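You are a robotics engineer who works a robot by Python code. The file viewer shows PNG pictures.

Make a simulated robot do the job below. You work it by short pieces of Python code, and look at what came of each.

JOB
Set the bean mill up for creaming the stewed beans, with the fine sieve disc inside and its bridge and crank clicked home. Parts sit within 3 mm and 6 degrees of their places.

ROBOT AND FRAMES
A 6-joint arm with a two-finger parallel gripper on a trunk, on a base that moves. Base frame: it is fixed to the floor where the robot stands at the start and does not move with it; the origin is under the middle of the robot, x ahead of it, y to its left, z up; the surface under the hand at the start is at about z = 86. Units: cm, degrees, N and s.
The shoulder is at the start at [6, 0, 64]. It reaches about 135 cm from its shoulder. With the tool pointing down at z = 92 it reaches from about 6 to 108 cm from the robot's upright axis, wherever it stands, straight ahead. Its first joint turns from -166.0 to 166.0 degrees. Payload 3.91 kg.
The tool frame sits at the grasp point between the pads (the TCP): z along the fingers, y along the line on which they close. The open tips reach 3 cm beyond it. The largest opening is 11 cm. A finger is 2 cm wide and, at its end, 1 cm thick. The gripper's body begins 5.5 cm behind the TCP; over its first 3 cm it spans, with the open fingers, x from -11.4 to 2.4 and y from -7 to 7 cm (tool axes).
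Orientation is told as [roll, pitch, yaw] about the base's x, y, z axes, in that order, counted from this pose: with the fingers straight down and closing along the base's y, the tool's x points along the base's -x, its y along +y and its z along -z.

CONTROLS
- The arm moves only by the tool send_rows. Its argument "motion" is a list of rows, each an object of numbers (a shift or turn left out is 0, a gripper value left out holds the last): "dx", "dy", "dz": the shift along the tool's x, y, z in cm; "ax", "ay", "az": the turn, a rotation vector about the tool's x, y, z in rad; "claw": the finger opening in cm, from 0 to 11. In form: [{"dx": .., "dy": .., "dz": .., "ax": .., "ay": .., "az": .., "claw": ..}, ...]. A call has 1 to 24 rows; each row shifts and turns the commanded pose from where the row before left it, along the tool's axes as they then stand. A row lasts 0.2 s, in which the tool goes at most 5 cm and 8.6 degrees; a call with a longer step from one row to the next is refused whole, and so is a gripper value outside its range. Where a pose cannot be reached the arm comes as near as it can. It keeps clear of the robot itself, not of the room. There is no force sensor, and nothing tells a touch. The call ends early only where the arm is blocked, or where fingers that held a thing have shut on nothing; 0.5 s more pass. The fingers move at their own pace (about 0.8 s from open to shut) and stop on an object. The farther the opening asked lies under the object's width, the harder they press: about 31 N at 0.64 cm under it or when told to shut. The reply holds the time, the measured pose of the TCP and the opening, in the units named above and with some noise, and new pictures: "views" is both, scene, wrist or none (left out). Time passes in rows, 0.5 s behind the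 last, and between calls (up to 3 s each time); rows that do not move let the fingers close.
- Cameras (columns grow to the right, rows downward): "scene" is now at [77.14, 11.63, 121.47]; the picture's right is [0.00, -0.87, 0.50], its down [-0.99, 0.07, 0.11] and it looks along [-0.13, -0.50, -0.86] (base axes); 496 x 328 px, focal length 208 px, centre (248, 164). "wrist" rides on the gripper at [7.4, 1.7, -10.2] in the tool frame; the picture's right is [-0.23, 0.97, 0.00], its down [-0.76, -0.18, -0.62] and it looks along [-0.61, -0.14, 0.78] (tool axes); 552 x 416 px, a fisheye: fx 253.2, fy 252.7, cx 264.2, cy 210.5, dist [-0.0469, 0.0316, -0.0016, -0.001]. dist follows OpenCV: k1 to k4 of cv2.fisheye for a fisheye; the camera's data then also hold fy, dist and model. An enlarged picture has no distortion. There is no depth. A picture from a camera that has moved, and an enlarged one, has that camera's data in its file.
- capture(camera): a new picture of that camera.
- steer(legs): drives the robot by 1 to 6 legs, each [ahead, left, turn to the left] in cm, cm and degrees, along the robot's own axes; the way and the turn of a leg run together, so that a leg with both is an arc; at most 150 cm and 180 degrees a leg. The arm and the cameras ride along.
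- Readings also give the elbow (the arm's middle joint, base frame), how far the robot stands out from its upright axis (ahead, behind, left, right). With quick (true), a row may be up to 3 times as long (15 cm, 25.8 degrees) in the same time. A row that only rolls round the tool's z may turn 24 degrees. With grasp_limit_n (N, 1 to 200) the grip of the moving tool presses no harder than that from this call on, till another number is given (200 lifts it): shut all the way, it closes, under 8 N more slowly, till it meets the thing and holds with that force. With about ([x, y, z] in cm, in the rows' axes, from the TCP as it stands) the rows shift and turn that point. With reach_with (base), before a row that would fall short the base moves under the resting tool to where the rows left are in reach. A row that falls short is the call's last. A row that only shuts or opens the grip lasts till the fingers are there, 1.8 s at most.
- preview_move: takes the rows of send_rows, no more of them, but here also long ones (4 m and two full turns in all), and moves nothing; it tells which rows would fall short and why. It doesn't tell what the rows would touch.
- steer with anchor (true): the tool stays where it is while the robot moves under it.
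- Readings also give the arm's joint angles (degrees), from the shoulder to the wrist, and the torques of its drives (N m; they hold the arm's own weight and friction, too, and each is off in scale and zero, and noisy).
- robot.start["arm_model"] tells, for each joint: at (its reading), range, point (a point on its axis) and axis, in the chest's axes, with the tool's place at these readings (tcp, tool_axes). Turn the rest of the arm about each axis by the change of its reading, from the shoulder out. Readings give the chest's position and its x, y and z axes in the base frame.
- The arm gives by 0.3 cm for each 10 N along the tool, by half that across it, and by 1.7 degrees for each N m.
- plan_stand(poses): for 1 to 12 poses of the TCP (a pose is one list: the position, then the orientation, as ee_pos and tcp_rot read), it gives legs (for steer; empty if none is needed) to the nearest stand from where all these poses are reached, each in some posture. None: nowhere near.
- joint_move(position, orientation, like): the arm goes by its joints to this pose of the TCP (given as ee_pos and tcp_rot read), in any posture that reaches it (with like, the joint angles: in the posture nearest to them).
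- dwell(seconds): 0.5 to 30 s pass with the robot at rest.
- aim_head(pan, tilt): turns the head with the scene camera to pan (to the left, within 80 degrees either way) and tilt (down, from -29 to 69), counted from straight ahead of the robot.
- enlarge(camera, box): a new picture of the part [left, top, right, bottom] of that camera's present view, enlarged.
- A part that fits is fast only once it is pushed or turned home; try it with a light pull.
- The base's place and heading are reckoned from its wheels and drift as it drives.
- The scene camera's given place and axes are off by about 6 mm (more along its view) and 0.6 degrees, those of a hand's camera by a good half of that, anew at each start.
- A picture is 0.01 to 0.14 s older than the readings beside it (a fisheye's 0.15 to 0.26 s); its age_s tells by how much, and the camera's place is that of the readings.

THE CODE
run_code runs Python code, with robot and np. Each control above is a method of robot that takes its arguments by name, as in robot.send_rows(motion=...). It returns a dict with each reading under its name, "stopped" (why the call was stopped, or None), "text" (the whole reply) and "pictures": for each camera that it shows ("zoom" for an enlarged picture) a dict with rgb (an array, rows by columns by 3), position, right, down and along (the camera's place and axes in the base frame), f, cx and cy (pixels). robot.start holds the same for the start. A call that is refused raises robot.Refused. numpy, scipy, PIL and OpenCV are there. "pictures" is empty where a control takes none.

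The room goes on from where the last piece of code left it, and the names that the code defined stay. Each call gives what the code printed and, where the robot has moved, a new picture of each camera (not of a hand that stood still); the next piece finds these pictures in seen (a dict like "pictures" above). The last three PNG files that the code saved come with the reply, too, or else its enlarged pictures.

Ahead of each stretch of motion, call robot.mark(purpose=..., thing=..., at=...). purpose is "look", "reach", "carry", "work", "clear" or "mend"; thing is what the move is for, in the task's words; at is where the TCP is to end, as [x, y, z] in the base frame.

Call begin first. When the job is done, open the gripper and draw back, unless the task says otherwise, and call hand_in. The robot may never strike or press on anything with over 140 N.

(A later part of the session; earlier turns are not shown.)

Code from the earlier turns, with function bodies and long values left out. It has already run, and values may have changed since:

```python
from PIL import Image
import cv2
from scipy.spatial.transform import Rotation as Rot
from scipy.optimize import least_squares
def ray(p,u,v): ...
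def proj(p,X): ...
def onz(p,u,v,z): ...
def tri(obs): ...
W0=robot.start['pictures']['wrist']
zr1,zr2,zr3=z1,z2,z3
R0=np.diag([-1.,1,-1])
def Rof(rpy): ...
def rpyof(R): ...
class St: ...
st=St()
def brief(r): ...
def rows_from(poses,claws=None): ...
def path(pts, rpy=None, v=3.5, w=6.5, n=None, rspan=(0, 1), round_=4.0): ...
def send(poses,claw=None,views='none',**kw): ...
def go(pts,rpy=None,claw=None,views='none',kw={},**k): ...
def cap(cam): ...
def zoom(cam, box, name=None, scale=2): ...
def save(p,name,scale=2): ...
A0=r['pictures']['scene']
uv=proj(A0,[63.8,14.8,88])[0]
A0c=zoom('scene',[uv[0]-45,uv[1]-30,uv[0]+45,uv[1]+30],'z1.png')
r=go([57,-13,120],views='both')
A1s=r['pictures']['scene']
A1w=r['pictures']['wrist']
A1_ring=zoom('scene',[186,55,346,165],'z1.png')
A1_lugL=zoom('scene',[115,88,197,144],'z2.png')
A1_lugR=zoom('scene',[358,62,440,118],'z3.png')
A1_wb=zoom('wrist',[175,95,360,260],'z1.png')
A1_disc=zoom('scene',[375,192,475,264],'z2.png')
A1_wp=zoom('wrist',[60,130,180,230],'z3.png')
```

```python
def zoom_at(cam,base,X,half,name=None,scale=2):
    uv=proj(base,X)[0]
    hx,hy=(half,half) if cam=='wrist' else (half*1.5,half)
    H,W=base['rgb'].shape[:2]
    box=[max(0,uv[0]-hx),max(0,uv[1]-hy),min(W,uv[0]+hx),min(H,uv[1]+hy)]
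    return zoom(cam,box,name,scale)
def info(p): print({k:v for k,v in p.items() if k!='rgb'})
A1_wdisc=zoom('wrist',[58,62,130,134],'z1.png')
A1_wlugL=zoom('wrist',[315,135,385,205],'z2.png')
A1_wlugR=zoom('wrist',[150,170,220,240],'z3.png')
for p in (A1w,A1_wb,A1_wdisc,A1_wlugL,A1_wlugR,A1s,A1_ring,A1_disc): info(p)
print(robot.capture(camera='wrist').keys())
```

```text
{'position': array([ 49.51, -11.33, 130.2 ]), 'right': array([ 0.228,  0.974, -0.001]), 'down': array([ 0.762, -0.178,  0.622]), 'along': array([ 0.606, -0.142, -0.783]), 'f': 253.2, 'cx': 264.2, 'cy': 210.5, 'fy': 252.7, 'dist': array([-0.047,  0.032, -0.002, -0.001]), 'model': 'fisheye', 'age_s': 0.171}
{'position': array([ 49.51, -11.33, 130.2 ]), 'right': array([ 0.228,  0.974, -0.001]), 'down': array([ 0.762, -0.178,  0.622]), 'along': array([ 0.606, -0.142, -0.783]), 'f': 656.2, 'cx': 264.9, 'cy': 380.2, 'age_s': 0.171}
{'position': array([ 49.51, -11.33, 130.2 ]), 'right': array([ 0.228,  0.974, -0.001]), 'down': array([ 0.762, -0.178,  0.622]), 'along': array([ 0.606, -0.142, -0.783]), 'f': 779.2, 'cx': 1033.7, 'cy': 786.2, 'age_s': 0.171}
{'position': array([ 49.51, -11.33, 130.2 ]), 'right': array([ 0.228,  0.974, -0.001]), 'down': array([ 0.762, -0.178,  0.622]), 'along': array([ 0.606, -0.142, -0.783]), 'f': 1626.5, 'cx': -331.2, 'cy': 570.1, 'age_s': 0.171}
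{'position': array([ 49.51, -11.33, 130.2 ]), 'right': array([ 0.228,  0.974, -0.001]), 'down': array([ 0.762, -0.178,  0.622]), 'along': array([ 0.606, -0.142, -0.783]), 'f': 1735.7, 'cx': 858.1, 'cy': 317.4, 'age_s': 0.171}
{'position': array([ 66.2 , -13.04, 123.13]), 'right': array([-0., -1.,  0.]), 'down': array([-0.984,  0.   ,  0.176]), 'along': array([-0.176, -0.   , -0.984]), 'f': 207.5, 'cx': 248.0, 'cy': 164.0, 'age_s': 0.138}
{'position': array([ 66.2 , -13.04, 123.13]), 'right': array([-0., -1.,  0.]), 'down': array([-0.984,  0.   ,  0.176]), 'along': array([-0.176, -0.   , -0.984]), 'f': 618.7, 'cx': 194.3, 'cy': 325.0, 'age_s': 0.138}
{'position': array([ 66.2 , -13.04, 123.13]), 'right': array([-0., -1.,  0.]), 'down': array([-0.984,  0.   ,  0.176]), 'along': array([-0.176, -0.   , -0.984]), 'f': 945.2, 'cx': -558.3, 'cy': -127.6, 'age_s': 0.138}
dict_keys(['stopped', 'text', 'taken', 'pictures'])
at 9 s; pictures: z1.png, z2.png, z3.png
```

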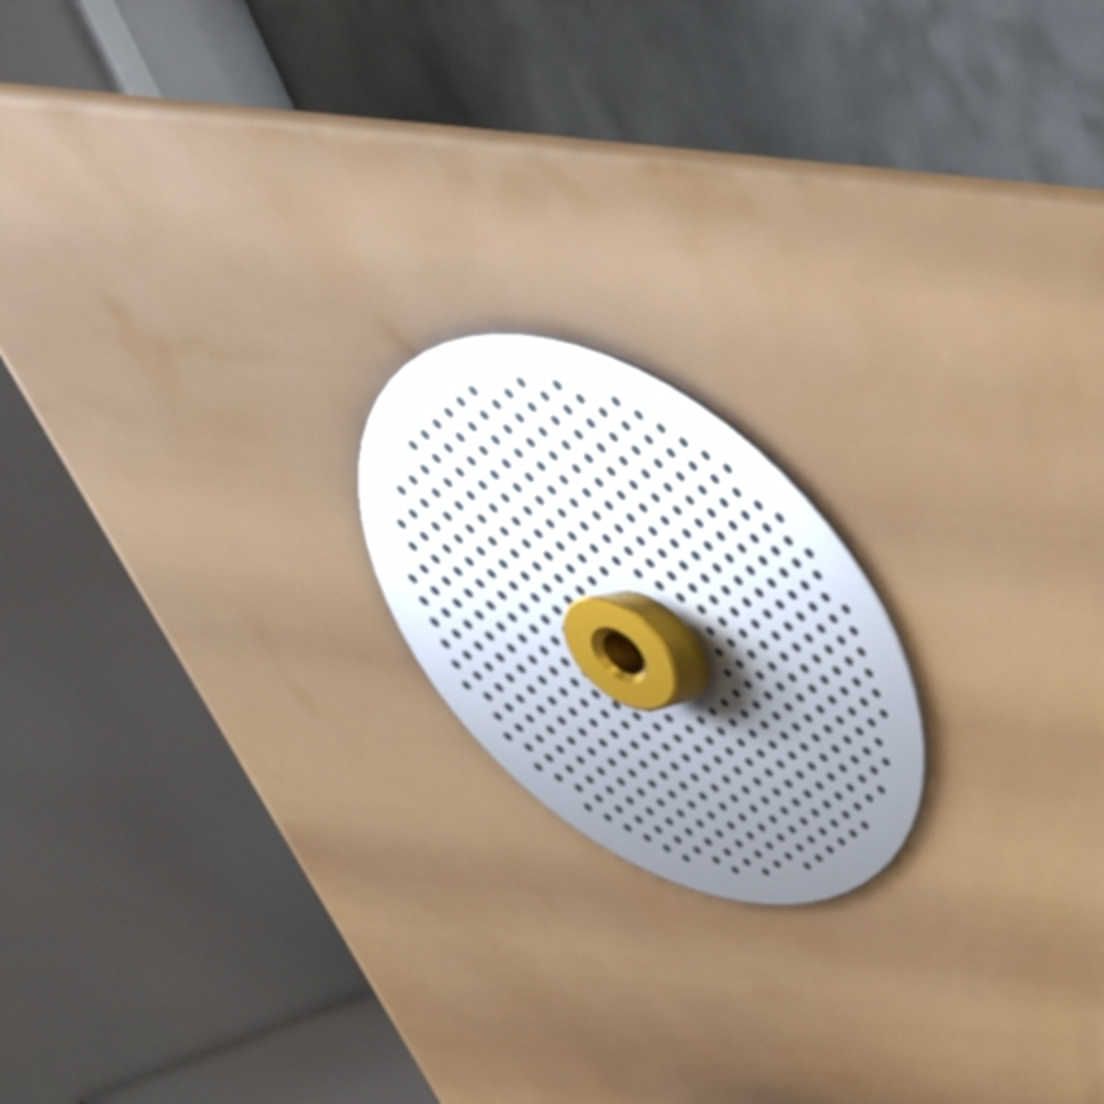

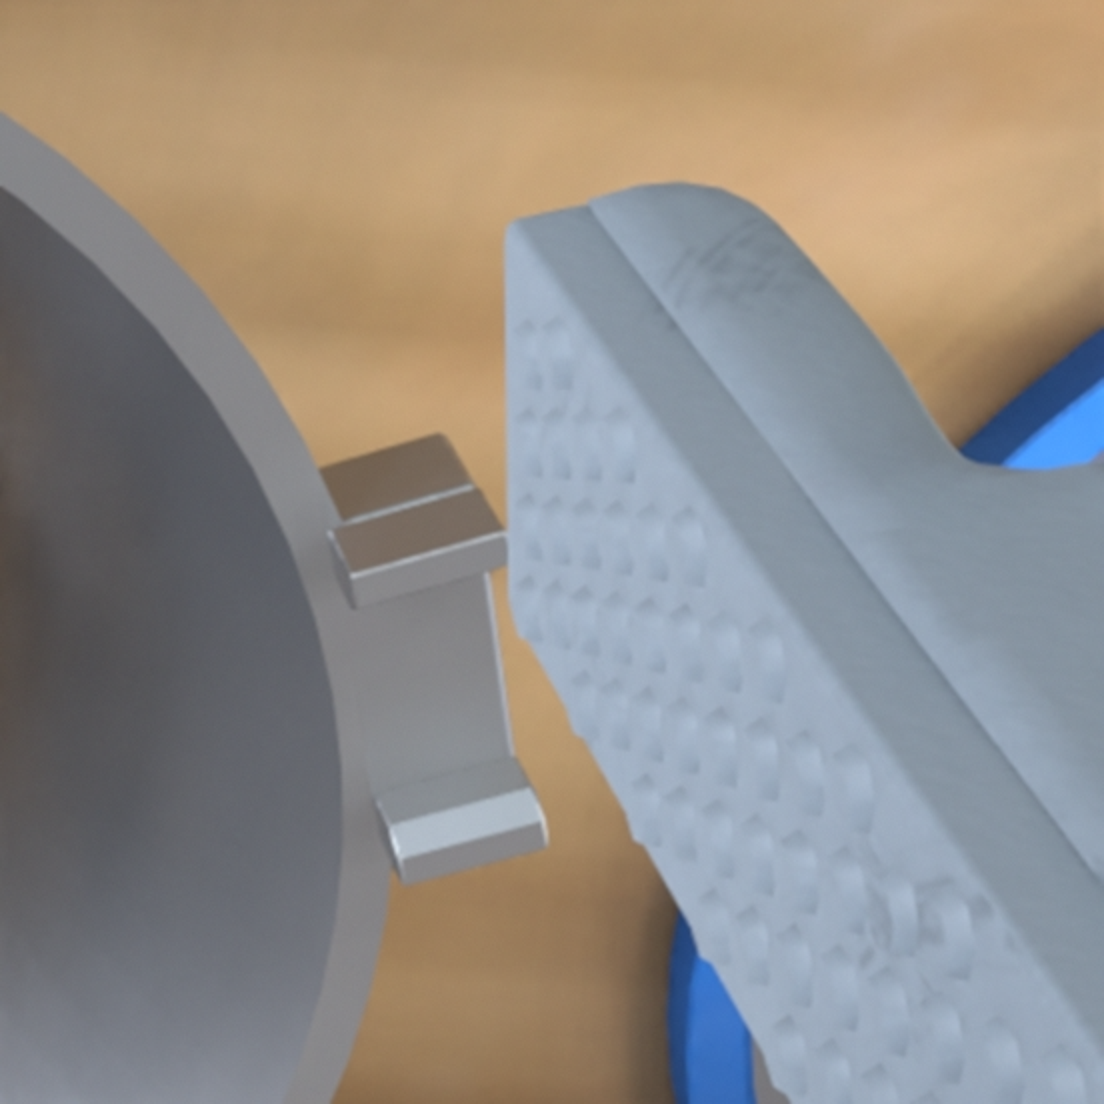

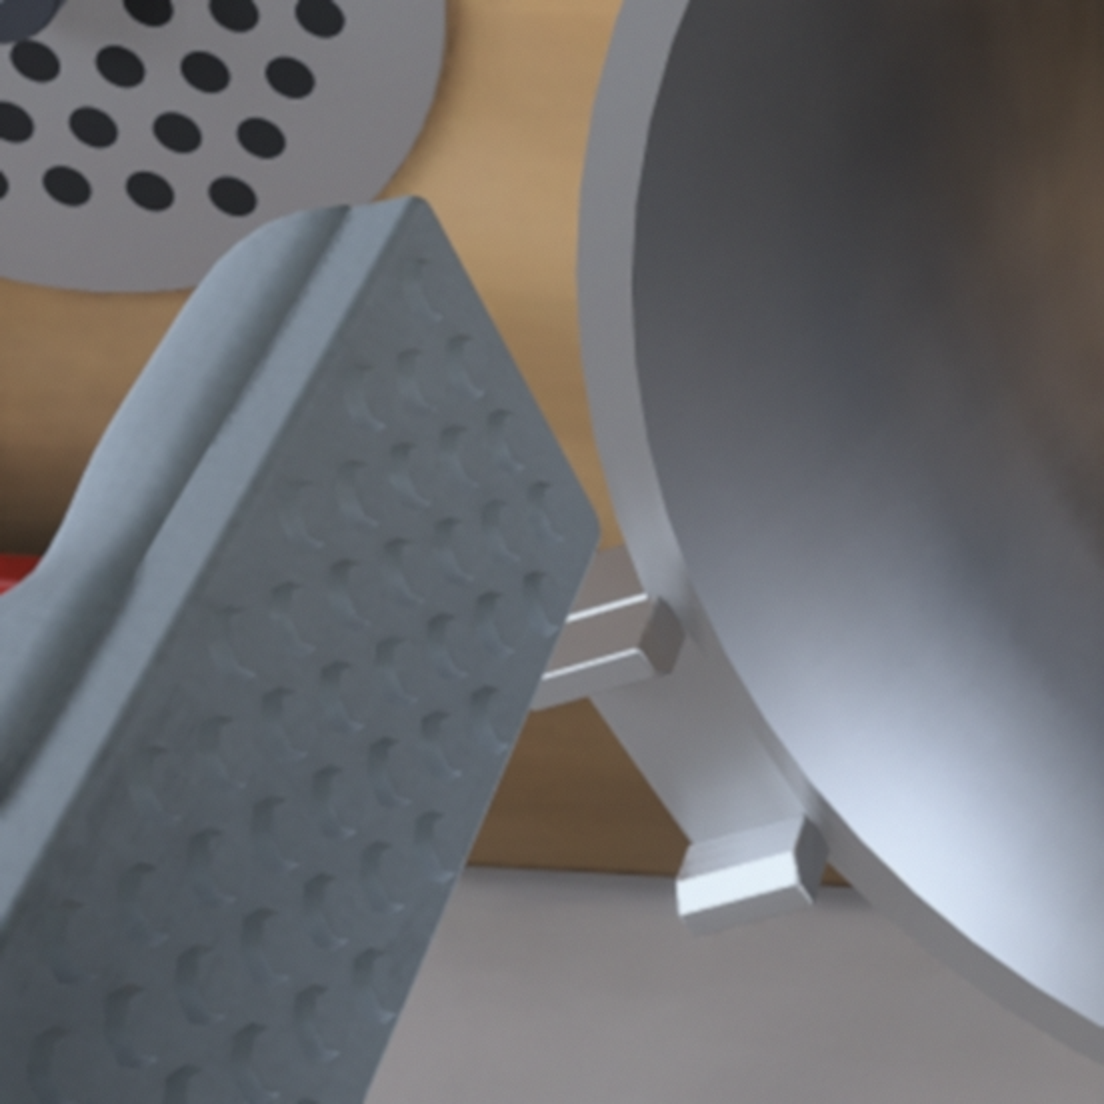

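```python
def T2(*obs): return tri([(p,U/2,V/2) for p,U,V in obs])
print('hub top',T2((A1_disc,541,373),(A1_wdisc,620,652),(zr2,486,356)))
# left lug (at +y): near post (smaller x) outer top corners, far post outer top corners
print('L near post, inner end outer top',T2((A1_lugL,554,571),(A1_wlugL,351,575)))
print('L near post, outer end outer top',T2((A1_lugL,378,590),(A1_wlugL,505,532)))
print('L far post, inner end outer top',T2((A1_lugL,471,87),(A1_wlugL,404,884)))
print('L far post, outer end outer top',T2((A1_lugL,289,107),(A1_wlugL,549,845)))
print('R near post, inner end outer top',T2((A1_lugR,451,583),(A1_wlugR,638,650)))
print('R far post, inner end outer top',T2((A1_lugR,456,80),(A1_wlugR,812,905)))
print('R far post, outer end chamfer top',T2((A1_lugR,648,107),(A1_wlugR,680,915)))
print('R far post, outer end chamfer low',T2((A1_lugR,612,148),(A1_wlugR,677,881)))
print('R far post, inner end base',T2((A1_lugR,378,185),(A1_wlugR,806,815)))
print('shaft top',T2((A1_wp,250,712),(zr1,710,496)))
print('bridge hole',T2((A1_wp,750,788),(zr1,454,212),(A1s,962,148)))
# finger tips in tool frame
def totool(p,r):
    R=Rof(r['tcp_rot']); t=np.array(r['ee_pos']); q=dict(p)
    q['position']=R.T@(p['position']-t)
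    for k in ('right','down','along'): q[k]=R.T@p[k]
    return q
rA1=st.last
a=totool(A1_wlugL,rA1); b=totool(A1_wlugR,rA1); print(a['position'])
print(2*proj(a,[[1,5.5,3],[-1,5.5,3]]),2*proj(b,[[1,-5.5,3],[-1,-5.5,3]]))
print(onz(a,507/2,222/2,3),onz(a,510/2,612/2,3),onz(b,423/2,192/2,3),onz(b,603/2,527/2,3))
w=totool(A1w,rA1); o,d=ray(w,425,408); print('copper',o+d*(-11-o[0])/d[0])
print(rA1['text'])
```

```text
hub top (array([ 47.298, -45.492,  88.388]), [0.36, 0.19, 0.49])
L near post, inner end outer top (array([ 65.278,  -5.571, 104.579]), [0.24, 0.24])
L near post, outer end outer top (array([ 65.135,  -4.254, 104.628]), [0.24, 0.24])
L far post, inner end outer top (array([ 68.775,  -5.212, 104.557]), [0.24, 0.24])
L far post, outer end outer top (array([ 68.628,  -3.881, 104.582]), [0.24, 0.24])
R near post, inner end outer top (array([ 67.526, -26.213, 104.082]), [0.03, 0.03])
R far post, inner end outer top (array([ 71.181, -25.948, 103.899]), [0.05, 0.05])
R far post, outer end chamfer top (array([ 70.969, -27.325, 103.959]), [0.02, 0.02])
R far post, outer end chamfer low (array([ 70.756, -27.332, 103.656]), [0.03, 0.03])
R far post, inner end base (array([ 70.61 , -25.947, 103.131]), [0.05, 0.05])
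shaft top (array([ 62.848, -52.639,  98.179]), [0.15, 0.15])
bridge hole (array([ 74.138, -49.605,  88.468]), [0.2, 0.4, 0.25])
[  7.42   1.69 -10.13]
[[573.906 196.872]
 [572.795 608.199]] [[451.607 178.974]
 [641.419 535.39 ]]
[0.949 5.226 3.   ] [-0.958  5.221  3.   ] [ 0.966 -5.655  3.   ] [-0.915 -5.659  3.   ]
copper [-11.      8.197 -10.247]
time_s: 9.3
ee_pos: [56.93, -13.02, 120.07]
tcp_rot: [0.0, 0.0, 0.0]
finger_gap: 11.02
joint angles: [14.4, -4.4, 0.0, 80.9, 0.0, 103.4, -14.4]
joint torques: [-1.23, -23.51, -4.73, -17.82, -0.1, -0.33, -0.47]
elbow: [6.32, 0.05, 123.46]
joints allow a turn about the tool's z of: [170.0, -140.0]
robot x, y, heading: [-0.19, -0.12, -0.0]
stands out: [69.0, 30.5, 30.5, 30.5]
chest position: [6.22, 0.05, 63.97]
chest axes: [[1.0, 0.0, -0.0025], [0.0001, 1.0, 0.0004], [0.0025, -0.0004, 1.0]]
head pan, tilt: [0.0, 10.1]
at 9 s; pictures: none, as the robot has not moved
```

```python
print('wall floor',onz(A1_wp,0,295/2,0),onz(A1_wp,65/2,272/2,0),onz(A1_wdisc,85/2,1100/2,0),onz(A1_wdisc,378/2,990/2,0))
print('table back',onz(A1_wp,410/2,850/2,86),onz(A1_wp,785/2,873/2,86),onz(A1_wb,820/2,889/2,86),onz(A1_wb,1010/2,901/2,86))
print('table front',onz(A1_wdisc,0,84/2,86),onz(A1_wdisc,1104/2,186/2,86))
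robot.mark(purpose='reach', thing='fine sieve disc', at=[47.3,-45.4,89.7])
r=go([[51,-34,116],[47.3,-45.4,106]],rpy=[0,0,40],claw=6,views='both')
rA2=r; A2s=r['pictures']['scene']; A2w=r['pictures']['wrist']
print(r['text'])
```

```text
wall floor [  59.574 -164.753    0.   ] [  59.223 -157.056    0.   ] [  60.916 -189.302    0.   ] [  59.01  -156.481    0.   ]
table back [ 75.439 -67.811  86.   ] [ 80.11  -53.402  86.   ] [94.255 -7.914 86.   ] [97.07   0.711 86.   ]
table front [ 35.879 -51.925  86.   ] [ 42.456 -30.713  86.   ]
t 12.4 pos [47.19, -45.61, 106.01] rot [0.3, 0.1, 39.9] gap 5.94 stopped None
  q [48.0, 1.6, 0.0, 89.5, -0.1, 88.9, -87.9] tau [-1.18, -31.68, -4.38, -19.16, -0.14, -0.33, -0.53] cmd [ 47.3 -45.4 106. ] [ 0.  0. 40.]
time_s: 12.4
ee_pos: [47.19, -45.61, 106.01]
tcp_rot: [0.3, 0.1, 39.9]
finger_gap: 5.94
joint angles: [48.0, 1.6, 0.0, 89.5, -0.1, 88.9, -87.9]
joint torques: [-1.18, -31.68, -4.38, -19.16, -0.14, -0.33, -0.53]
elbow: [10.38, -4.7, 123.0]
joints allow a turn about the tool's z of: [260.0, -80.0]
robot x, y, heading: [-0.19, -0.12, -0.0]
stands out: [58.6, 30.5, 30.5, 51.4]
chest position: [6.05, -0.1, 63.88]
chest axes: [[1.0, 0.0, -0.0024], [0.0, 1.0, 0.0017], [0.0024, -0.0017, 1.0]]
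head pan, tilt: [0.0, 10.1]
at 12 s; pictures: scene, wrist
```

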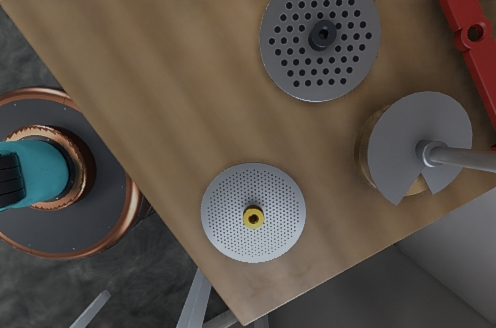

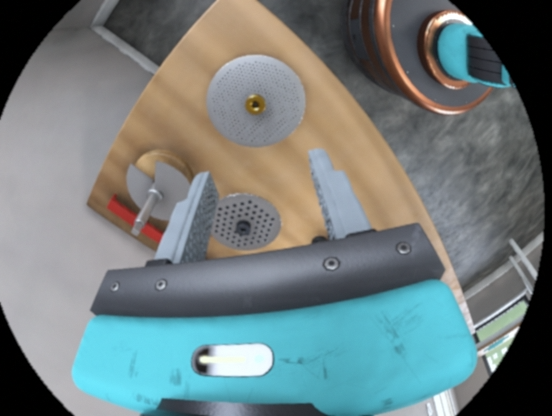

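```python
A2_disc=zoom('scene',[170,157,338,269],'z1.png')
A2_wdisc=zoom('wrist',[200,45,312,157],'z2.png')
A2_wf=zoom('wrist',[185,125,345,265],'z3.png')
```

```text
at 12 s; pictures: z1.png, z2.png, z3.png
```

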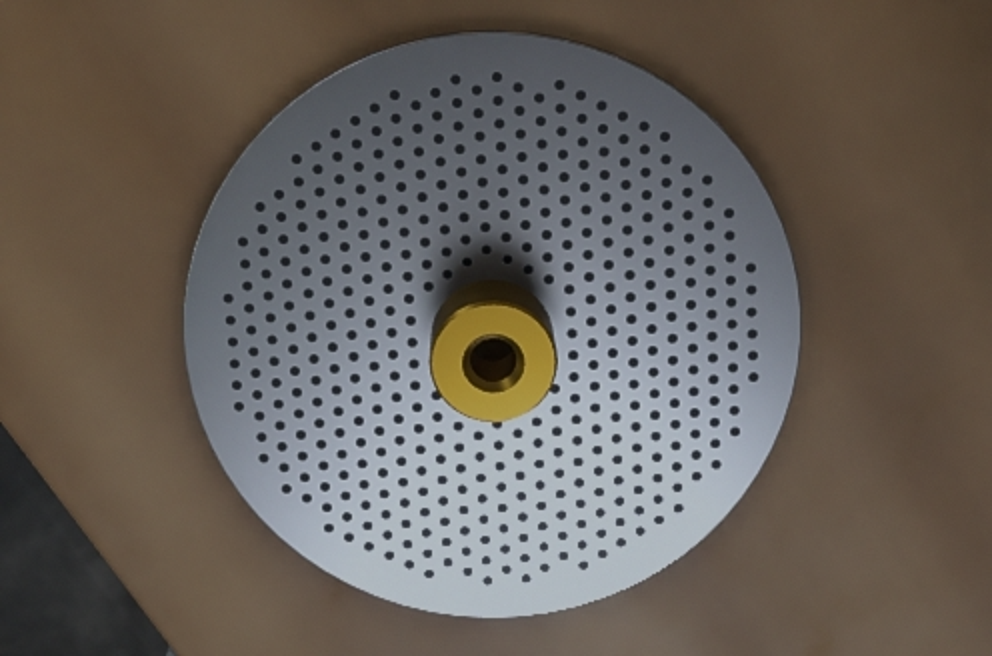

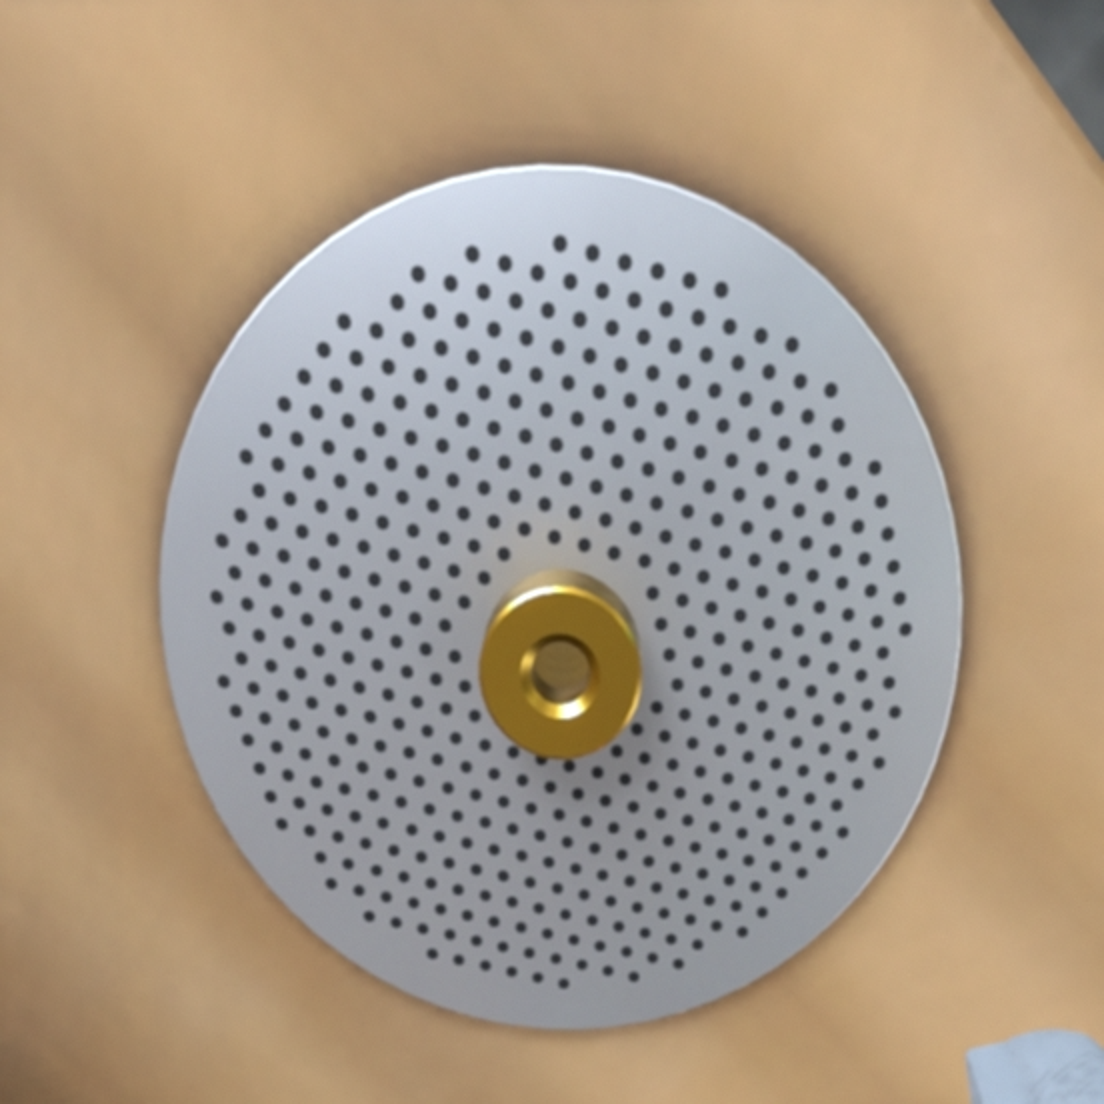

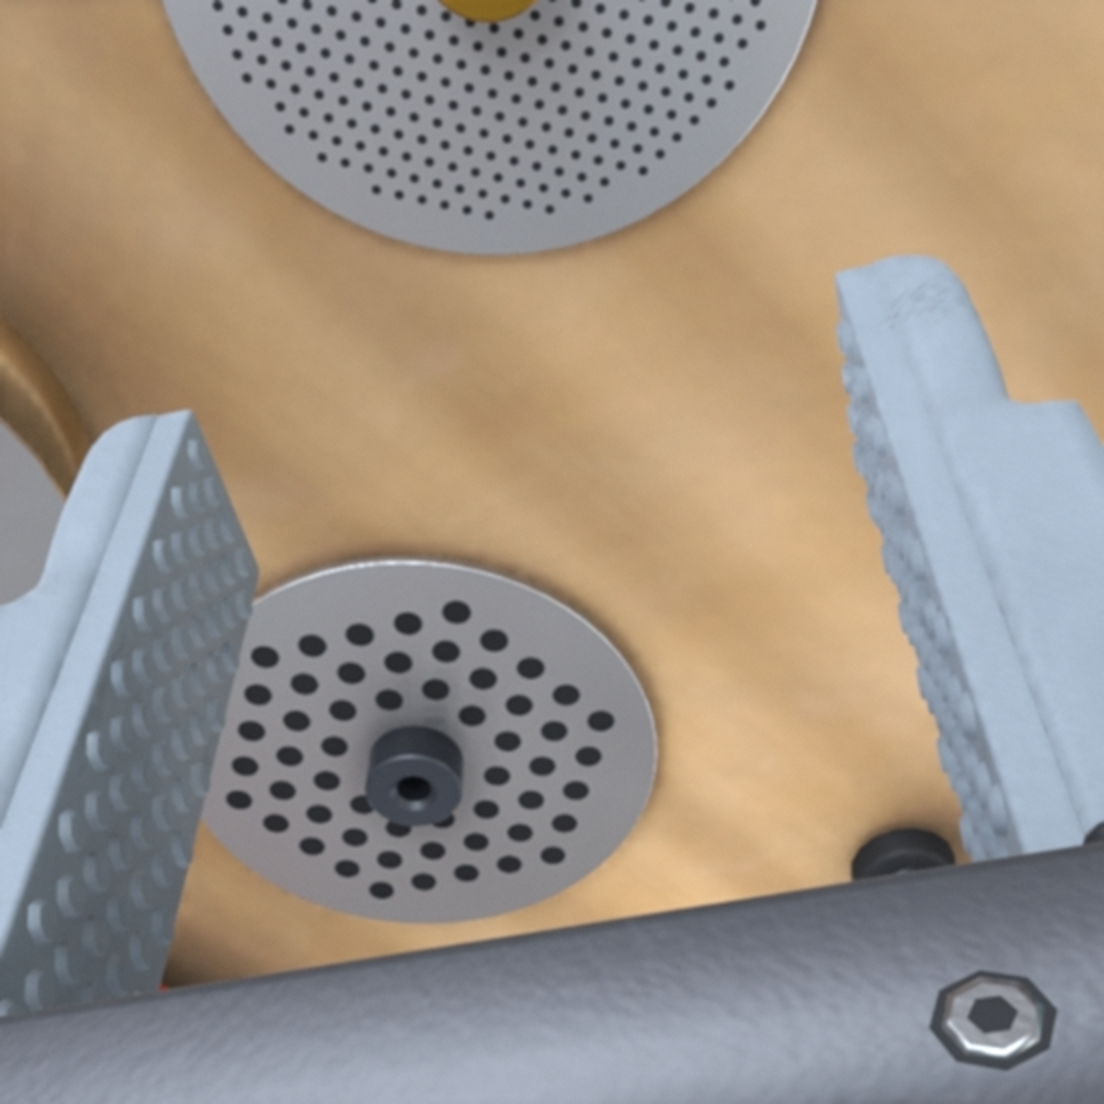

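```python
A2_rot=zoom('scene',[320,85,496,212],'z1.png')
A2_wrot=zoom('wrist',[85,140,200,255],'z2.png')
A2_coarse=zoom('scene',[240,0,400,106],'z3.png')
A2_br=zoom('scene',[400,0,496,70])
```

```text
at 12 s; pictures: z1.png, z2.png, z3.png
```

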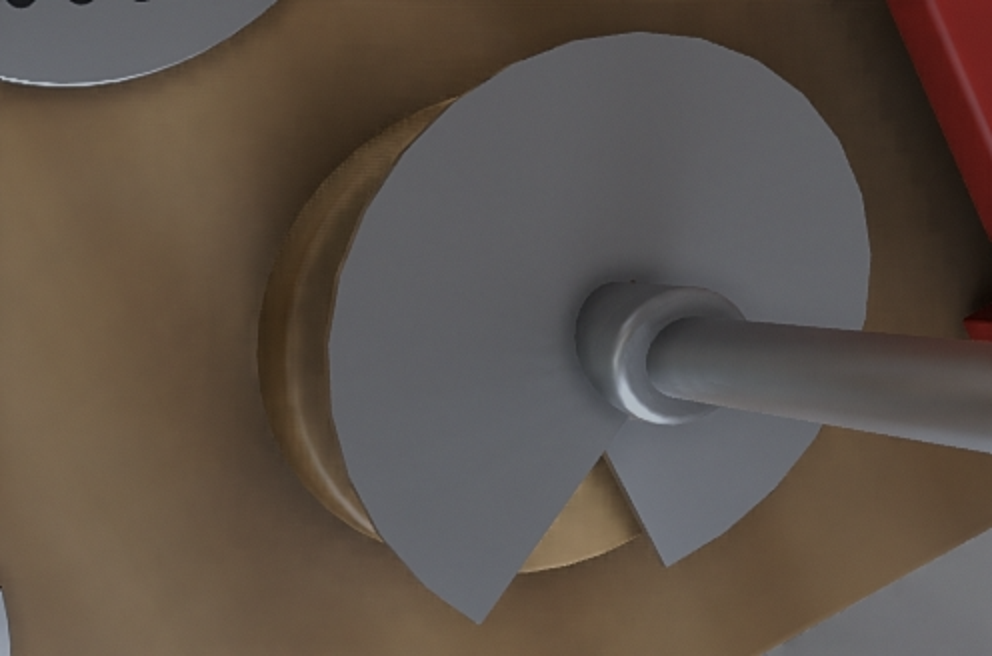

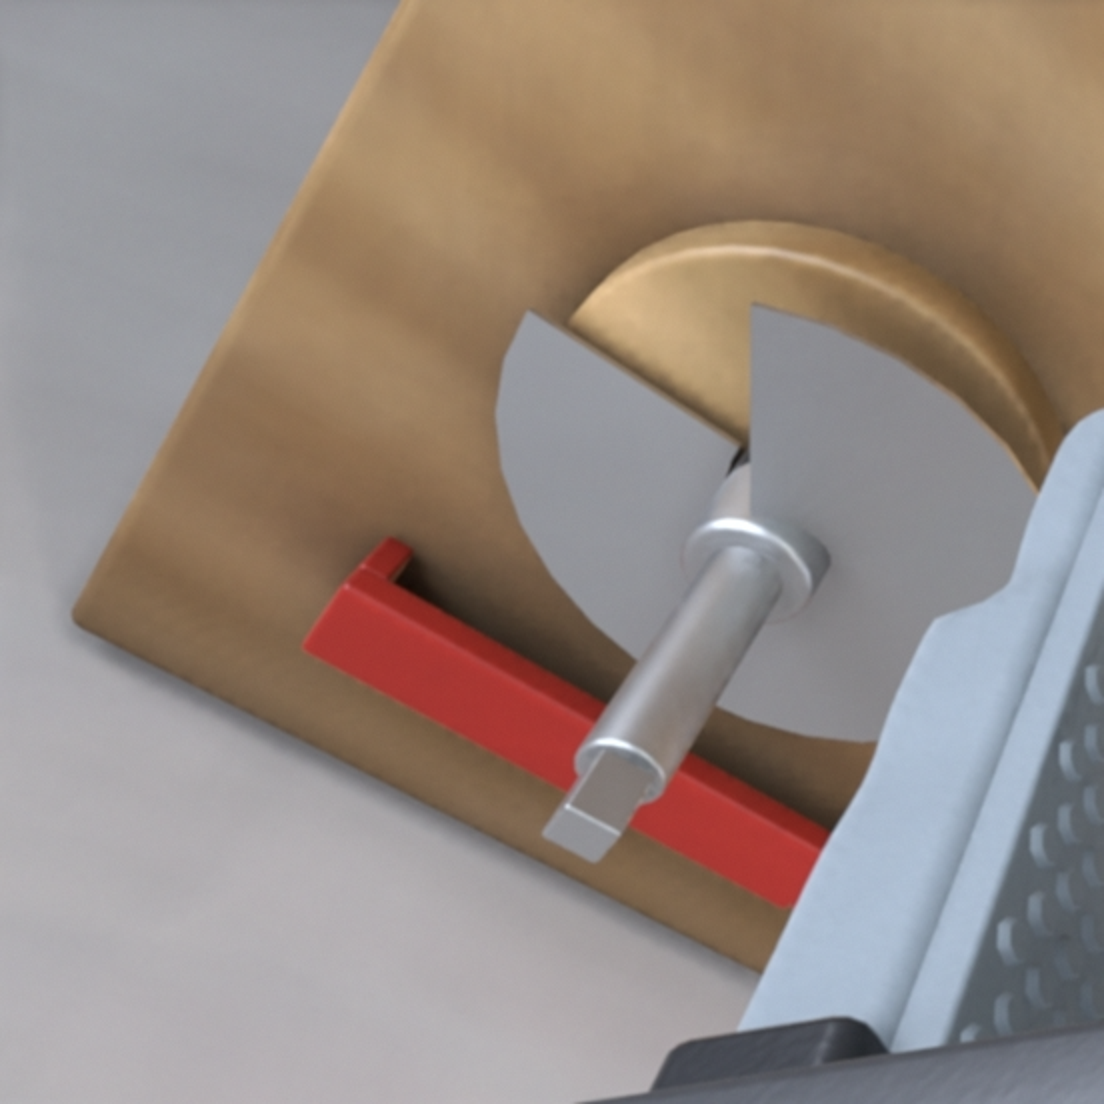

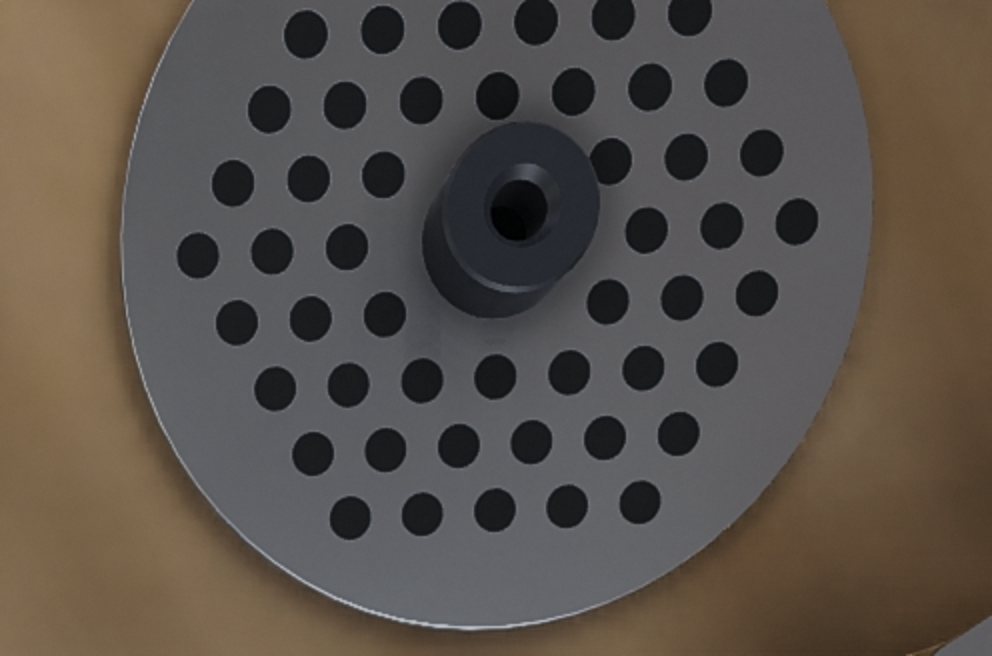

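```python
from scipy import ndimage as ndi
def blobs(p,C,rin,rout,rad):
    g=p['rgb'].astype(float).mean(2)
    uv=proj(p,[C,np.array(C)+[rad,0,0],np.array(C)+[0,rad,0]]); s=max(1.0,0.5*(np.linalg.norm(uv[1]-uv[0])+np.linalg.norm(uv[2]-uv[0])))
    k=int(s*4)|1
    bg=cv2.morphologyEx(ndi.gaussian_filter(g,0.6),cv2.MORPH_CLOSE,cv2.getStructuringElement(cv2.MORPH_ELLIPSE,(k+2,k+2)))
    d=(bg-g)/np.maximum(bg,1)
    lab,n=ndi.label(d>0.25); out=[]
    for i in range(1,n+1):
        m=lab==i; a=m.sum()
        if a<0.35*np.pi*s*s or a>2.5*np.pi*s*s: continue
        yy,xx=np.nonzero(m)
        if xx.min()==0 or yy.min()==0 or xx.max()==g.shape[1]-1 or yy.max()==g.shape[0]-1: continue
        m=ndi.binary_dilation(m); yy,xx=np.nonzero(m); w=np.clip(d[m],0,None)
        u=(xx*w).sum()/w.sum()+.5; v=(yy*w).sum()/w.sum()+.5
        X=onz(p,u,v,C[2]); rr=np.linalg.norm(X[:2]-C[:2])
        if rin<rr<rout: out.append((u,v,X[0],X[1]))
    return np.array(out)
from scipy.spatial import cKDTree
def lattice(B):
    t=cKDTree(B[:,2:]); d,i=t.query(B[:,2:],k=4); pitch=np.median(d[:,1:])
    v=(B[i[:,1:],2:]-B[:,None,2:]).reshape(-1,2); v=v[abs(np.linalg.norm(v,axis=1)/pitch-1)<.15]
    ang=np.angle(np.exp(6j*np.arctan2(v[:,1],v[:,0])).mean())/6
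    return np.linalg.norm(v,axis=1).mean(),ang
def hexfit(p,hubUV,zhub,zd,rin,rout,rad,ang0=None):
    C=onz(p,hubUV[0]/2,hubUV[1]/2,zhub); C[2]=zd
    B=blobs(p,C,rin,rout,rad); pitch,ang=lattice(B)
    if ang0 is not None: ang=ang0+(ang-ang0+np.pi/6)%(np.pi/3)-np.pi/6
    M=pitch*np.array([[np.cos(ang),np.cos(ang+np.pi/3)],[np.sin(ang),np.sin(ang+np.pi/3)]])
    ij=np.linalg.solve(M,(B[:,2:]-C[:2]).T).T
    off=np.angle(np.exp(2j*np.pi*ij).mean(0))/2/np.pi
    I=np.round(ij-off)
    H,m=cv2.findHomography(I,B[:,:2],cv2.RANSAC,0.7)
    res=cv2.perspectiveTransform(I[None],H)[0]-B[:,:2]
    print(len(B),m.sum(),'pitch',round(pitch,4),'ang',round(np.degrees(ang),2),'off',off,'rms',res[m[:,0]>0].std().round(3),C)
    return H,ang
OBS=[]  # (name, pic, cam, stop, u, v, sigma)
def add(name,p,cam,stop,U,V,s=1.0,sc=2): OBS.append((name,p,cam,stop,U/sc,V/sc,s))
HEX=np.array([[0,0],[1,0],[0,1],[-1,1],[-1,0],[0,-1],[1,-1]],float)
a0=None
for p,cam,stop,uv in [(A2_disc,'s','A2',(493,363)),(A2_wdisc,'w','A2',(560,676)),(A1_disc,'s','A1',(541,373)),(A1_wdisc,'w','A1',(618,654))]:
    H,a0=hexfit(p,uv,88.2,86.3,1.2,5.2,0.09,a0)
    for k,q in enumerate(cv2.perspectiveTransform(HEX[None]*9,H)[0]): add('fine%d'%k,p,cam,stop,q[0],q[1],0.3,1)
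    add('hubtop',p,cam,stop,*uv,0.7)
a0=None
for p,cam,stop,uv in [(A2_coarse,'s','A2',(522,204)),(A2_wf,'w','A2',(414,791)),(A1_wp,'w','A1',(885,523))]:
    H,a0=hexfit(p,uv,88.2,86.3,1.2,5.2,0.3,a0)
    for k,q in enumerate(cv2.perspectiveTransform(HEX[None]*3.5,H)[0]): add('coarse%d'%k,p,cam,stop,q[0],q[1],0.3,1)
    add('chubtop',p,cam,stop,*uv,0.7)
```

```text
418 416 pitch 0.4571 ang -16.54 off [0.018 0.207] rms 0.08 [ 47.138 -46.26   86.3  ]
449 448 pitch 0.4412 ang -16.74 off [0.207 0.324] rms 0.105 [ 47.165 -46.564  86.3  ]
388 381 pitch 0.4553 ang -16.27 off [-0.477  0.085] rms 0.082 [ 47.192 -46.133  86.3  ]
409 408 pitch 0.4448 ang -16.8 off [ 0.126 -0.494] rms 0.077 [ 47.489 -45.8    86.3  ]
44 44 pitch 1.2086 ang 12.97 off [ 0.335 -0.107] rms 0.075 [ 65.207 -39.479  86.3  ]
51 49 pitch 1.1847 ang 12.63 off [-0.403  0.091] rms 0.044 [ 64.877 -40.039  86.3  ]
52 50 pitch 1.1919 ang 12.53 off [0.456 0.456] rms 0.039 [ 65.53  -39.173  86.3  ]
at 12 s; pictures: none, as the robot has not moved
```

```python
def hexfit(p,hubUV,zhub,zd,rin,rout,rad,ang0=None,C=None):
    if C is None:
        C=onz(p,hubUV[0]/2,hubUV[1]/2,zhub); C[2]=zd
    B=blobs(p,C,rin,rout,rad); pitch,ang=lattice(B)
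    if ang0 is not None: ang=ang0+(ang-ang0+np.pi/6)%(np.pi/3)-np.pi/6
    M=pitch*np.array([[np.cos(ang),np.cos(ang+np.pi/3)],[np.sin(ang),np.sin(ang+np.pi/3)]])
    ij=np.linalg.solve(M,(B[:,2:]-C[:2]).T).T
    off=np.angle(np.exp(2j*np.pi*ij).mean(0))/2/np.pi
    I=np.round(ij-off)
    H,m=cv2.findHomography(I,B[:,:2],cv2.RANSAC,0.7); m=m[:,0]>0
    cand=sorted([(np.linalg.norm((I[m]-[a,b])@M.T,axis=1).max(),a,b) for a in range(-2,3) for b in range(-2,3)])
    I=I-cand[0][1:]
    H,_=cv2.findHomography(I[m],B[m,:2],0)
    print(len(B),m.sum(),'pitch',round(pitch,4),'ang',round(np.degrees(ang),2),np.round(cand[:2],2).tolist())
    return H,ang
OBS=[]
a0=None
for p,cam,stop,uv in [(A2_disc,'s','A2',(493,363)),(A2_wdisc,'w','A2',(560,676)),(A1_disc,'s','A1',(541,373)),(A1_wdisc,'w','A1',(618,654))]:
    H,a0=hexfit(p,uv,88.2,86.3,1.2,5.2,0.09,a0)
    for k,q in enumerate(cv2.perspectiveTransform(HEX[None]*9,H)[0]): add('fine%d'%k,p,cam,stop,q[0],q[1],0.3,1)
    add('hubtop',p,cam,stop,*uv,0.7)
a0=None
for p,cam,stop,uv in [(A2_coarse,'s','A2',(522,204)),(A2_wf,'w','A2',(414,791)),(A1_wp,'w','A1',(885,523))]:
    H,a0=hexfit(p,uv,88.2,86.3,1.2,5.2,0.3,a0)
    for k,q in enumerate(cv2.perspectiveTransform(HEX[None]*3.5,H)[0]): add('coarse%d'%k,p,cam,stop,q[0],q[1],0.3,1)
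    add('chubtop',p,cam,stop,*uv,0.7)
for n,a,b in [('Lni',(554,571),(351,575)),('Lno',(378,590),(505,532)),('Lfi',(471,87),(404,884)),('Lfo',(289,107),(549,845))]:
    add(n,A1_lugL,'s','A1',*a,1.2); add(n,A1_wlugL,'w','A1',*b,1.2)
for n,a,b in [('Rni',(451,583),(638,650)),('Rfi',(456,80),(812,905)),('Rfc',(648,107),(680,915)),('Rfl',(612,148),(677,881)),('Rfb',(378,185),(806,815)),('Rfo',(649,57),(694,937))]:
    add(n,A1_lugR,'s','A1',*a,1.2); add(n,A1_wlugR,'w','A1',*b,1.2)
add('bladeHi',A2_rot,'s','A2',480,624); add('bladeHi',A2_wrot,'w','A2',752,305); add('bladeHi',A1_wp,'w','A1',253,439)
add('bladeLo',A2_rot,'s','A2',668,567); add('bladeLo',A2_wrot,'w','A2',528,311); add('bladeLo',A1_wp,'w','A1',298,537)
add('shafttop',A2_wrot,'w','A2',581,834); add('shafttop',A1_wp,'w','A1',250,713); add('shafttop',zr1,'s','A0',709,496,2)
add('brA',A2_wrot,'w','A2',346,585); add('brA',A1_wp,'w','A1',404,740)
add('brB',A2_wrot,'w','A2',302,649); add('brB',A1_wp,'w','A1',427,787)
add('crankhub',A0c,'s','A0',721,453); add('crankhub',W0,'w','A0',444,135,0.7); add('crankhub',A1s,'s','A1',210,308,0.7); add('crankhub',A1w,'w','A1',796,194,0.7)
add('hubtop',zr2,'s','A0',486,356,1.5)
FING=[(totool(A1_wlugL,rA1),507/2,222/2,1,1,11.02),(totool(A1_wlugL,rA1),510/2,612/2,-1,1,11.02),(totool(A1_wlugR,rA1),423/2,192/2,1,-1,11.02),(totool(A1_wlugR,rA1),603/2,527/2,-1,-1,11.02),
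      (totool(A2_wf,rA2),836/2,273/2,1,1,5.94),(totool(A2_wf,rA2),191/2,408/2,1,-1,5.94),(totool(A2_wf,rA2),260/2,578/2,-1,-1,5.94)]
def corr(p,e,sn=None):
    R=np.c_[p['right'],p['down'],p['along']]; U,_,Vt=np.linalg.svd(R); R=U@Vt
    pos=np.array(p['position'])+R@e[:3]; R=R@Rot.from_rotvec(np.radians(e[3:])).as_matrix()
    if sn is not None:
        c,n=sn; Q=Rot.from_rotvec(np.radians(n[3:])).as_matrix(); pos=c+Q@(pos-c)+n[:3]; R=Q@R
    q=dict(p); q['position']=pos; q['right'],q['down'],q['along']=R.T; return q
STOPS={'A0':np.array([67.37,16.5,117.06]),'A1':np.array(rA1['ee_pos']),'A2':np.array(rA2['ee_pos'])}
def BA(verbose=True):
    names=sorted({o[0] for o in OBS}); names=[n for n in names if sum(o[0]==n for o in OBS)>1]
    ob=[o for o in OBS if o[0] in names]; stops=list(STOPS)
    X0=np.array([tri([(o[1],o[4],o[5]) for o in ob if o[0]==n])[0] for n in names])
    groups={}
    for o in ob: groups.setdefault(id(o[1]),[]).append(o)
    ns=len(stops)
    def unpack(x): return {'w':x[:6],'s':x[6:12]},x[12:15],x[15:15+6*ns].reshape(-1,6),x[15+6*ns:].reshape(-1,3)
    def f(x,show=False):
        E,F,N,X=unpack(x); res=[]
        for g in groups.values():
            o=g[0]; q=corr(o[1],E[o[2]],(STOPS[o[3]],N[stops.index(o[3])]))
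            rr=(proj(q,X[[names.index(k[0]) for k in g]])-np.array([k[4:6] for k in g]))/np.array([k[6] for k in g])[:,None]
            if show:
                for k,r_ in zip(g,rr):
                    if np.abs(r_).max()>2: print('  big',k[0],k[2],k[3],r_)
            res.append(rr.ravel())
        for p,u,v,sx,sy,gap,*cam in FING:
            res.append((proj(corr(p,E[cam[0] if cam else 'w']),[sx*(1+F[0]),sy*(gap/2+F[1]),3+F[2]])[0]-[u,v])/1.5)
            if show: print('  fing',res[-1])
        res+= [E['w']/[.25,.25,.3,.25,.25,.25],E['s']/[.4,.4,.6,.4,.4,.4],F/[.05,.05,.1],(N/[.04,.04,.04,.06,.06,.06]).ravel()]
        return np.concatenate(res)
    s=least_squares(f,np.r_[np.zeros(15+6*ns),X0.ravel()],loss='soft_l1',f_scale=2)
    E,F,N,X=unpack(s.x); sd=np.sqrt(np.diag(np.linalg.inv(s.jac.T@s.jac)))
    f(s.x,verbose); print('cost',s.cost,'n',len(s.fun)-len(s.x)); print(E,'\nsd',sd[:12],'\nF',F,'\nN',dict(zip(stops,N)))
    return E,dict(zip(stops,N)),dict(zip(names,X))
E,NS,PT=BA()
for k,v in PT.items(): print(k,v)
```

```text
418 416 pitch 0.4571 ang -16.54 [[5.19, 0.0, 0.0], [5.27, 0.0, -1.0]]
449 448 pitch 0.4412 ang -16.74 [[5.09, 0.0, 0.0], [5.42, -1.0, 0.0]]
388 381 pitch 0.4553 ang -16.27 [[5.25, 1.0, -2.0], [5.25, 1.0, -1.0]]
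409 408 pitch 0.4448 ang -16.8 [[5.13, 1.0, -1.0], [5.24, 0.0, 0.0]]
44 44 pitch 1.2086 ang 12.97 [[4.83, 0.0, 0.0], [5.54, -1.0, 0.0]]
51 49 pitch 1.1847 ang 12.63 [[4.74, 1.0, 0.0], [5.43, 0.0, 0.0]]
52 50 pitch 1.1919 ang 12.53 [[4.77, 0.0, -1.0], [5.46, -1.0, 0.0]]
  big fine0 s A2 [0.313 4.246]
  big fine1 s A2 [-3.027  9.772]
  big fine2 s A2 [ 1.505 10.869]
  big fine3 s A2 [5.668 4.883]
  big fine4 s A2 [ 3.909 -0.878]
  big fine6 s A2 [-4.678  3.29 ]
  big hubtop s A2 [ -0.668 -13.056]
  big fine1 w A1 [2.363 1.29 ]
  big fine6 w A1 [2.47 1.58]
  big coarse3 s A2 [ 1.659 -2.007]
  big coarse4 s A2 [-0.201 -6.047]
  big coarse5 s A2 [-1.706 -3.089]
  big coarse3 w A2 [ 1.246 -2.282]
  big coarse5 w A2 [-2.948 -1.177]
  big coarse6 w A2 [-2.26   0.227]
  big coarse3 w A1 [-1.27  -2.805]
  big coarse4 w A1 [-2.46  -1.184]
  big coarse5 w A1 [-2.983  0.241]
  big bladeHi w A1 [-3.663  1.049]
  big bladeLo w A1 [-2.218  0.387]
  big bladeHi s A2 [-4.278 -1.851]
  big bladeLo s A2 [-3.22  -1.479]
  big crankhub s A1 [ 1.032 -2.009]
  fing [ 0.276 -1.654]
  fing [ 0.392 -1.6  ]
  fing [0.872 0.125]
  fing [1.84  1.784]
  fing [-6.448  1.993]
  fing [-2.685  1.874]
  fing [-2.457 -0.145]
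cost 224.7134244697504 n 106
{'w': array([ 0.121,  0.005, -0.259,  0.027,  0.272,  0.104]), 's': array([ 0.241,  0.27 ,  0.272,  0.926, -0.49 , -0.272])} 
sd [0.033 0.058 0.106 0.124 0.106 0.071 0.029 0.075 0.1   0.12  0.096 0.084] 
F [-0.03   0.015  0.023] 
N {'A0': array([-0.014,  0.008,  0.011,  0.004,  0.015, -0.005]), 'A1': array([-0.05 ,  0.02 , -0.065,  0.005, -0.015, -0.14 ]), 'A2': array([ 0.079, -0.029,  0.046,  0.048,  0.018, -0.005])}
Lfi [ 68.797  -5.023 104.345]
Lfo [ 68.657  -3.667 104.35 ]
Lni [ 65.271  -5.398 104.351]
Lno [ 65.128  -4.059 104.382]
Rfb [ 70.475 -25.691 103.211]
Rfc [ 70.81  -27.044 104.053]
Rfi [ 71.005 -25.664 104.026]
Rfl [ 70.609 -27.058 103.73 ]
Rfo [ 71.165 -27.048 104.005]
Rni [ 67.448 -26.    104.061]
bladeHi [ 57.708 -54.877  90.113]
bladeLo [ 61.598 -59.2    87.28 ]
brA [ 69.676 -61.711  87.419]
brB [ 71.751 -62.374  87.559]
chubtop [ 65.797 -39.459  87.191]
coarse0 [ 65.787 -39.464  86.037]
coarse1 [ 69.914 -38.517  86.077]
coarse2 [ 67.027 -35.4    86.086]
coarse3 [ 62.897 -36.344  86.045]
coarse4 [ 61.659 -40.395  86.029]
coarse5 [ 64.53  -43.523  86.032]
coarse6 [ 68.671 -42.581  86.035]
crankhub [62.057 11.469 87.58 ]
fine0 [ 47.308 -46.274  85.885]
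fine1 [ 51.216 -47.447  85.883]
fine2 [ 50.262 -43.466  85.939]
fine3 [ 46.366 -42.298  85.936]
fine4 [ 43.399 -45.105  85.889]
fine5 [ 44.343 -49.088  85.841]
fine6 [ 48.257 -50.255  85.835]
hubtop [ 47.285 -46.303  87.072]
shafttop [ 63.297 -53.902  97.13 ]
at 12 s; pictures: none, as the robot has not moved
```

```python
def hexidx(p,C,rin,rout,rad,ang0=None):
    B=blobs(p,C,rin,rout,rad); pitch,ang=lattice(B)
    if ang0 is not None: ang=ang0+(ang-ang0+np.pi/6)%(np.pi/3)-np.pi/6
    M=pitch*np.array([[np.cos(ang),np.cos(ang+np.pi/3)],[np.sin(ang),np.sin(ang+np.pi/3)]])
    ij=np.linalg.solve(M,(B[:,2:]-C[:2]).T).T
    off=np.angle(np.exp(2j*np.pi*ij).mean(0))/2/np.pi
    I=np.round(ij-off)
    H,m=cv2.findHomography(I,B[:,:2],cv2.RANSAC,0.7); m=m[:,0]>0
    return I[m],B[m,:2],ang
OBS=[o for o in OBS if not o[0].startswith(('fine','coarse'))]
for nm,rad,k_,lst in [('fine',.09,9,[(A2_wdisc,'w','A2',(560,676)),(A2_disc,'s','A2',(493,363)),(A1_disc,'s','A1',(541,373)),(A1_wdisc,'w','A1',(618,654))]),
               ('coarse',.3,3.5,[(A2_coarse,'s','A2',(522,204)),(A2_wf,'w','A2',(414,791)),(A1_wp,'w','A1',(885,523))])]:
    a0=None; ref=None
    for p,cam,stop,uv in lst:
        C=onz(p,uv[0]/2,uv[1]/2,87.3); C[2]=86.1
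        I,UV,a0=hexidx(p,C,1.0,5.4,rad,a0)
        if ref is None: ref={tuple(i) for i in I}
        else:
            c=sorted([(-sum(tuple(i) in ref for i in I+[a,b]),a,b) for a in range(-2,3) for b in range(-2,3)]); print(nm,len(I),c[:3]); I=I+c[0][1:]
        H,_=cv2.findHomography(I,UV,0)
        for k,q in enumerate(cv2.perspectiveTransform(HEX[None]*k_,H)[0]): add(nm+'%d'%k,p,cam,stop,q[0],q[1],0.3,1)
E,NS,PT=BA()
for k,v in PT.items(): print(k,v)
for p,u,v,sx,sy,gap in FING: print(gap,onz(corr(p,E['w']),u,v,3))
```

```text
fine 454 [(-453, 0, 0), (-424, 0, 1), (-423, -1, 0)]
fine 449 [(-448, 0, 0), (-421, 0, 1), (-417, -1, 1)]
fine 453 [(-452, 0, 0), (-424, -1, 1), (-422, 0, 1)]
coarse 51 [(-42, 0, 0), (-38, -1, 0), (-36, 0, -1)]
coarse 51 [(-42, 0, 0), (-36, -1, 0), (-34, -1, 1)]
  fing [ 0.236 -0.835]
  fing [ 0.564 -0.834]
  fing [ 0.894 -0.549]
  fing [1.373 1.049]
  fing [-6.404  2.184]
  fing [-3.024  1.764]
  fing [-2.928 -0.289]
cost 66.99580370163713 n 106
{'w': array([ 0.193,  0.113, -0.324,  0.286,  0.054, -0.072]), 's': array([0.066, 0.115, 0.438, 0.64 , 0.06 , 0.1  ])} 
sd [0.03  0.057 0.108 0.117 0.094 0.062 0.024 0.067 0.101 0.11  0.086 0.073] 
F [-0.031  0.029 -0.033] 
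N {'A0': array([-0.008,  0.013, -0.004,  0.039,  0.009, -0.005]), 'A1': array([-0.026,  0.001, -0.028, -0.007,  0.058, -0.001]), 'A2': array([ 0.035, -0.014,  0.033,  0.02 , -0.066, -0.062])}
Lfi [ 68.852  -5.039 104.101]
Lfo [ 68.719  -3.672 104.074]
Lni [ 65.327  -5.399 104.102]
Lno [ 65.189  -4.048 104.105]
Rfb [ 70.465 -25.723 103.196]
Rfc [ 70.804 -27.074 104.037]
Rfi [ 70.998 -25.685 104.009]
Rfl [ 70.602 -27.089 103.716]
Rfo [ 71.158 -27.075 103.99 ]
Rni [ 67.452 -26.043 104.036]
bladeHi [ 57.661 -54.955  90.198]
bladeLo [ 61.522 -59.297  87.424]
brA [ 69.597 -61.825  87.602]
brB [ 71.685 -62.495  87.73 ]
chubtop [ 65.689 -39.573  87.303]
coarse0 [ 65.688 -39.59   86.145]
coarse1 [ 69.813 -38.662  86.145]
coarse2 [ 66.941 -35.561  86.143]
coarse3 [ 62.818 -36.49   86.15 ]
coarse4 [ 61.562 -40.516  86.156]
coarse5 [ 64.431 -43.619  86.152]
coarse6 [ 68.559 -42.693  86.147]
crankhub [61.905 11.356 87.259]
fine0 [ 47.177 -46.406  86.245]
fine1 [ 51.06  -47.571  86.232]
fine2 [ 50.123 -43.628  86.227]
fine3 [ 46.241 -42.466  86.239]
fine4 [ 43.297 -45.244  86.256]
fine5 [ 44.232 -49.183  86.264]
fine6 [ 48.113 -50.348  86.251]
hubtop [ 47.17  -46.408  87.411]
shafttop [ 63.188 -53.935  97.32 ]
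11.02 [0.942 5.545 3.   ]
11.02 [-1.002  5.54   3.   ]
11.02 [ 0.947 -5.573  3.   ]
11.02 [-0.968 -5.569  3.   ]
5.94 [0.976 3.175 3.   ]
5.94 [ 0.986 -2.907  3.   ]
5.94 [-1.02  -2.928  3.   ]
at 12 s; pictures: none, as the robot has not moved
```

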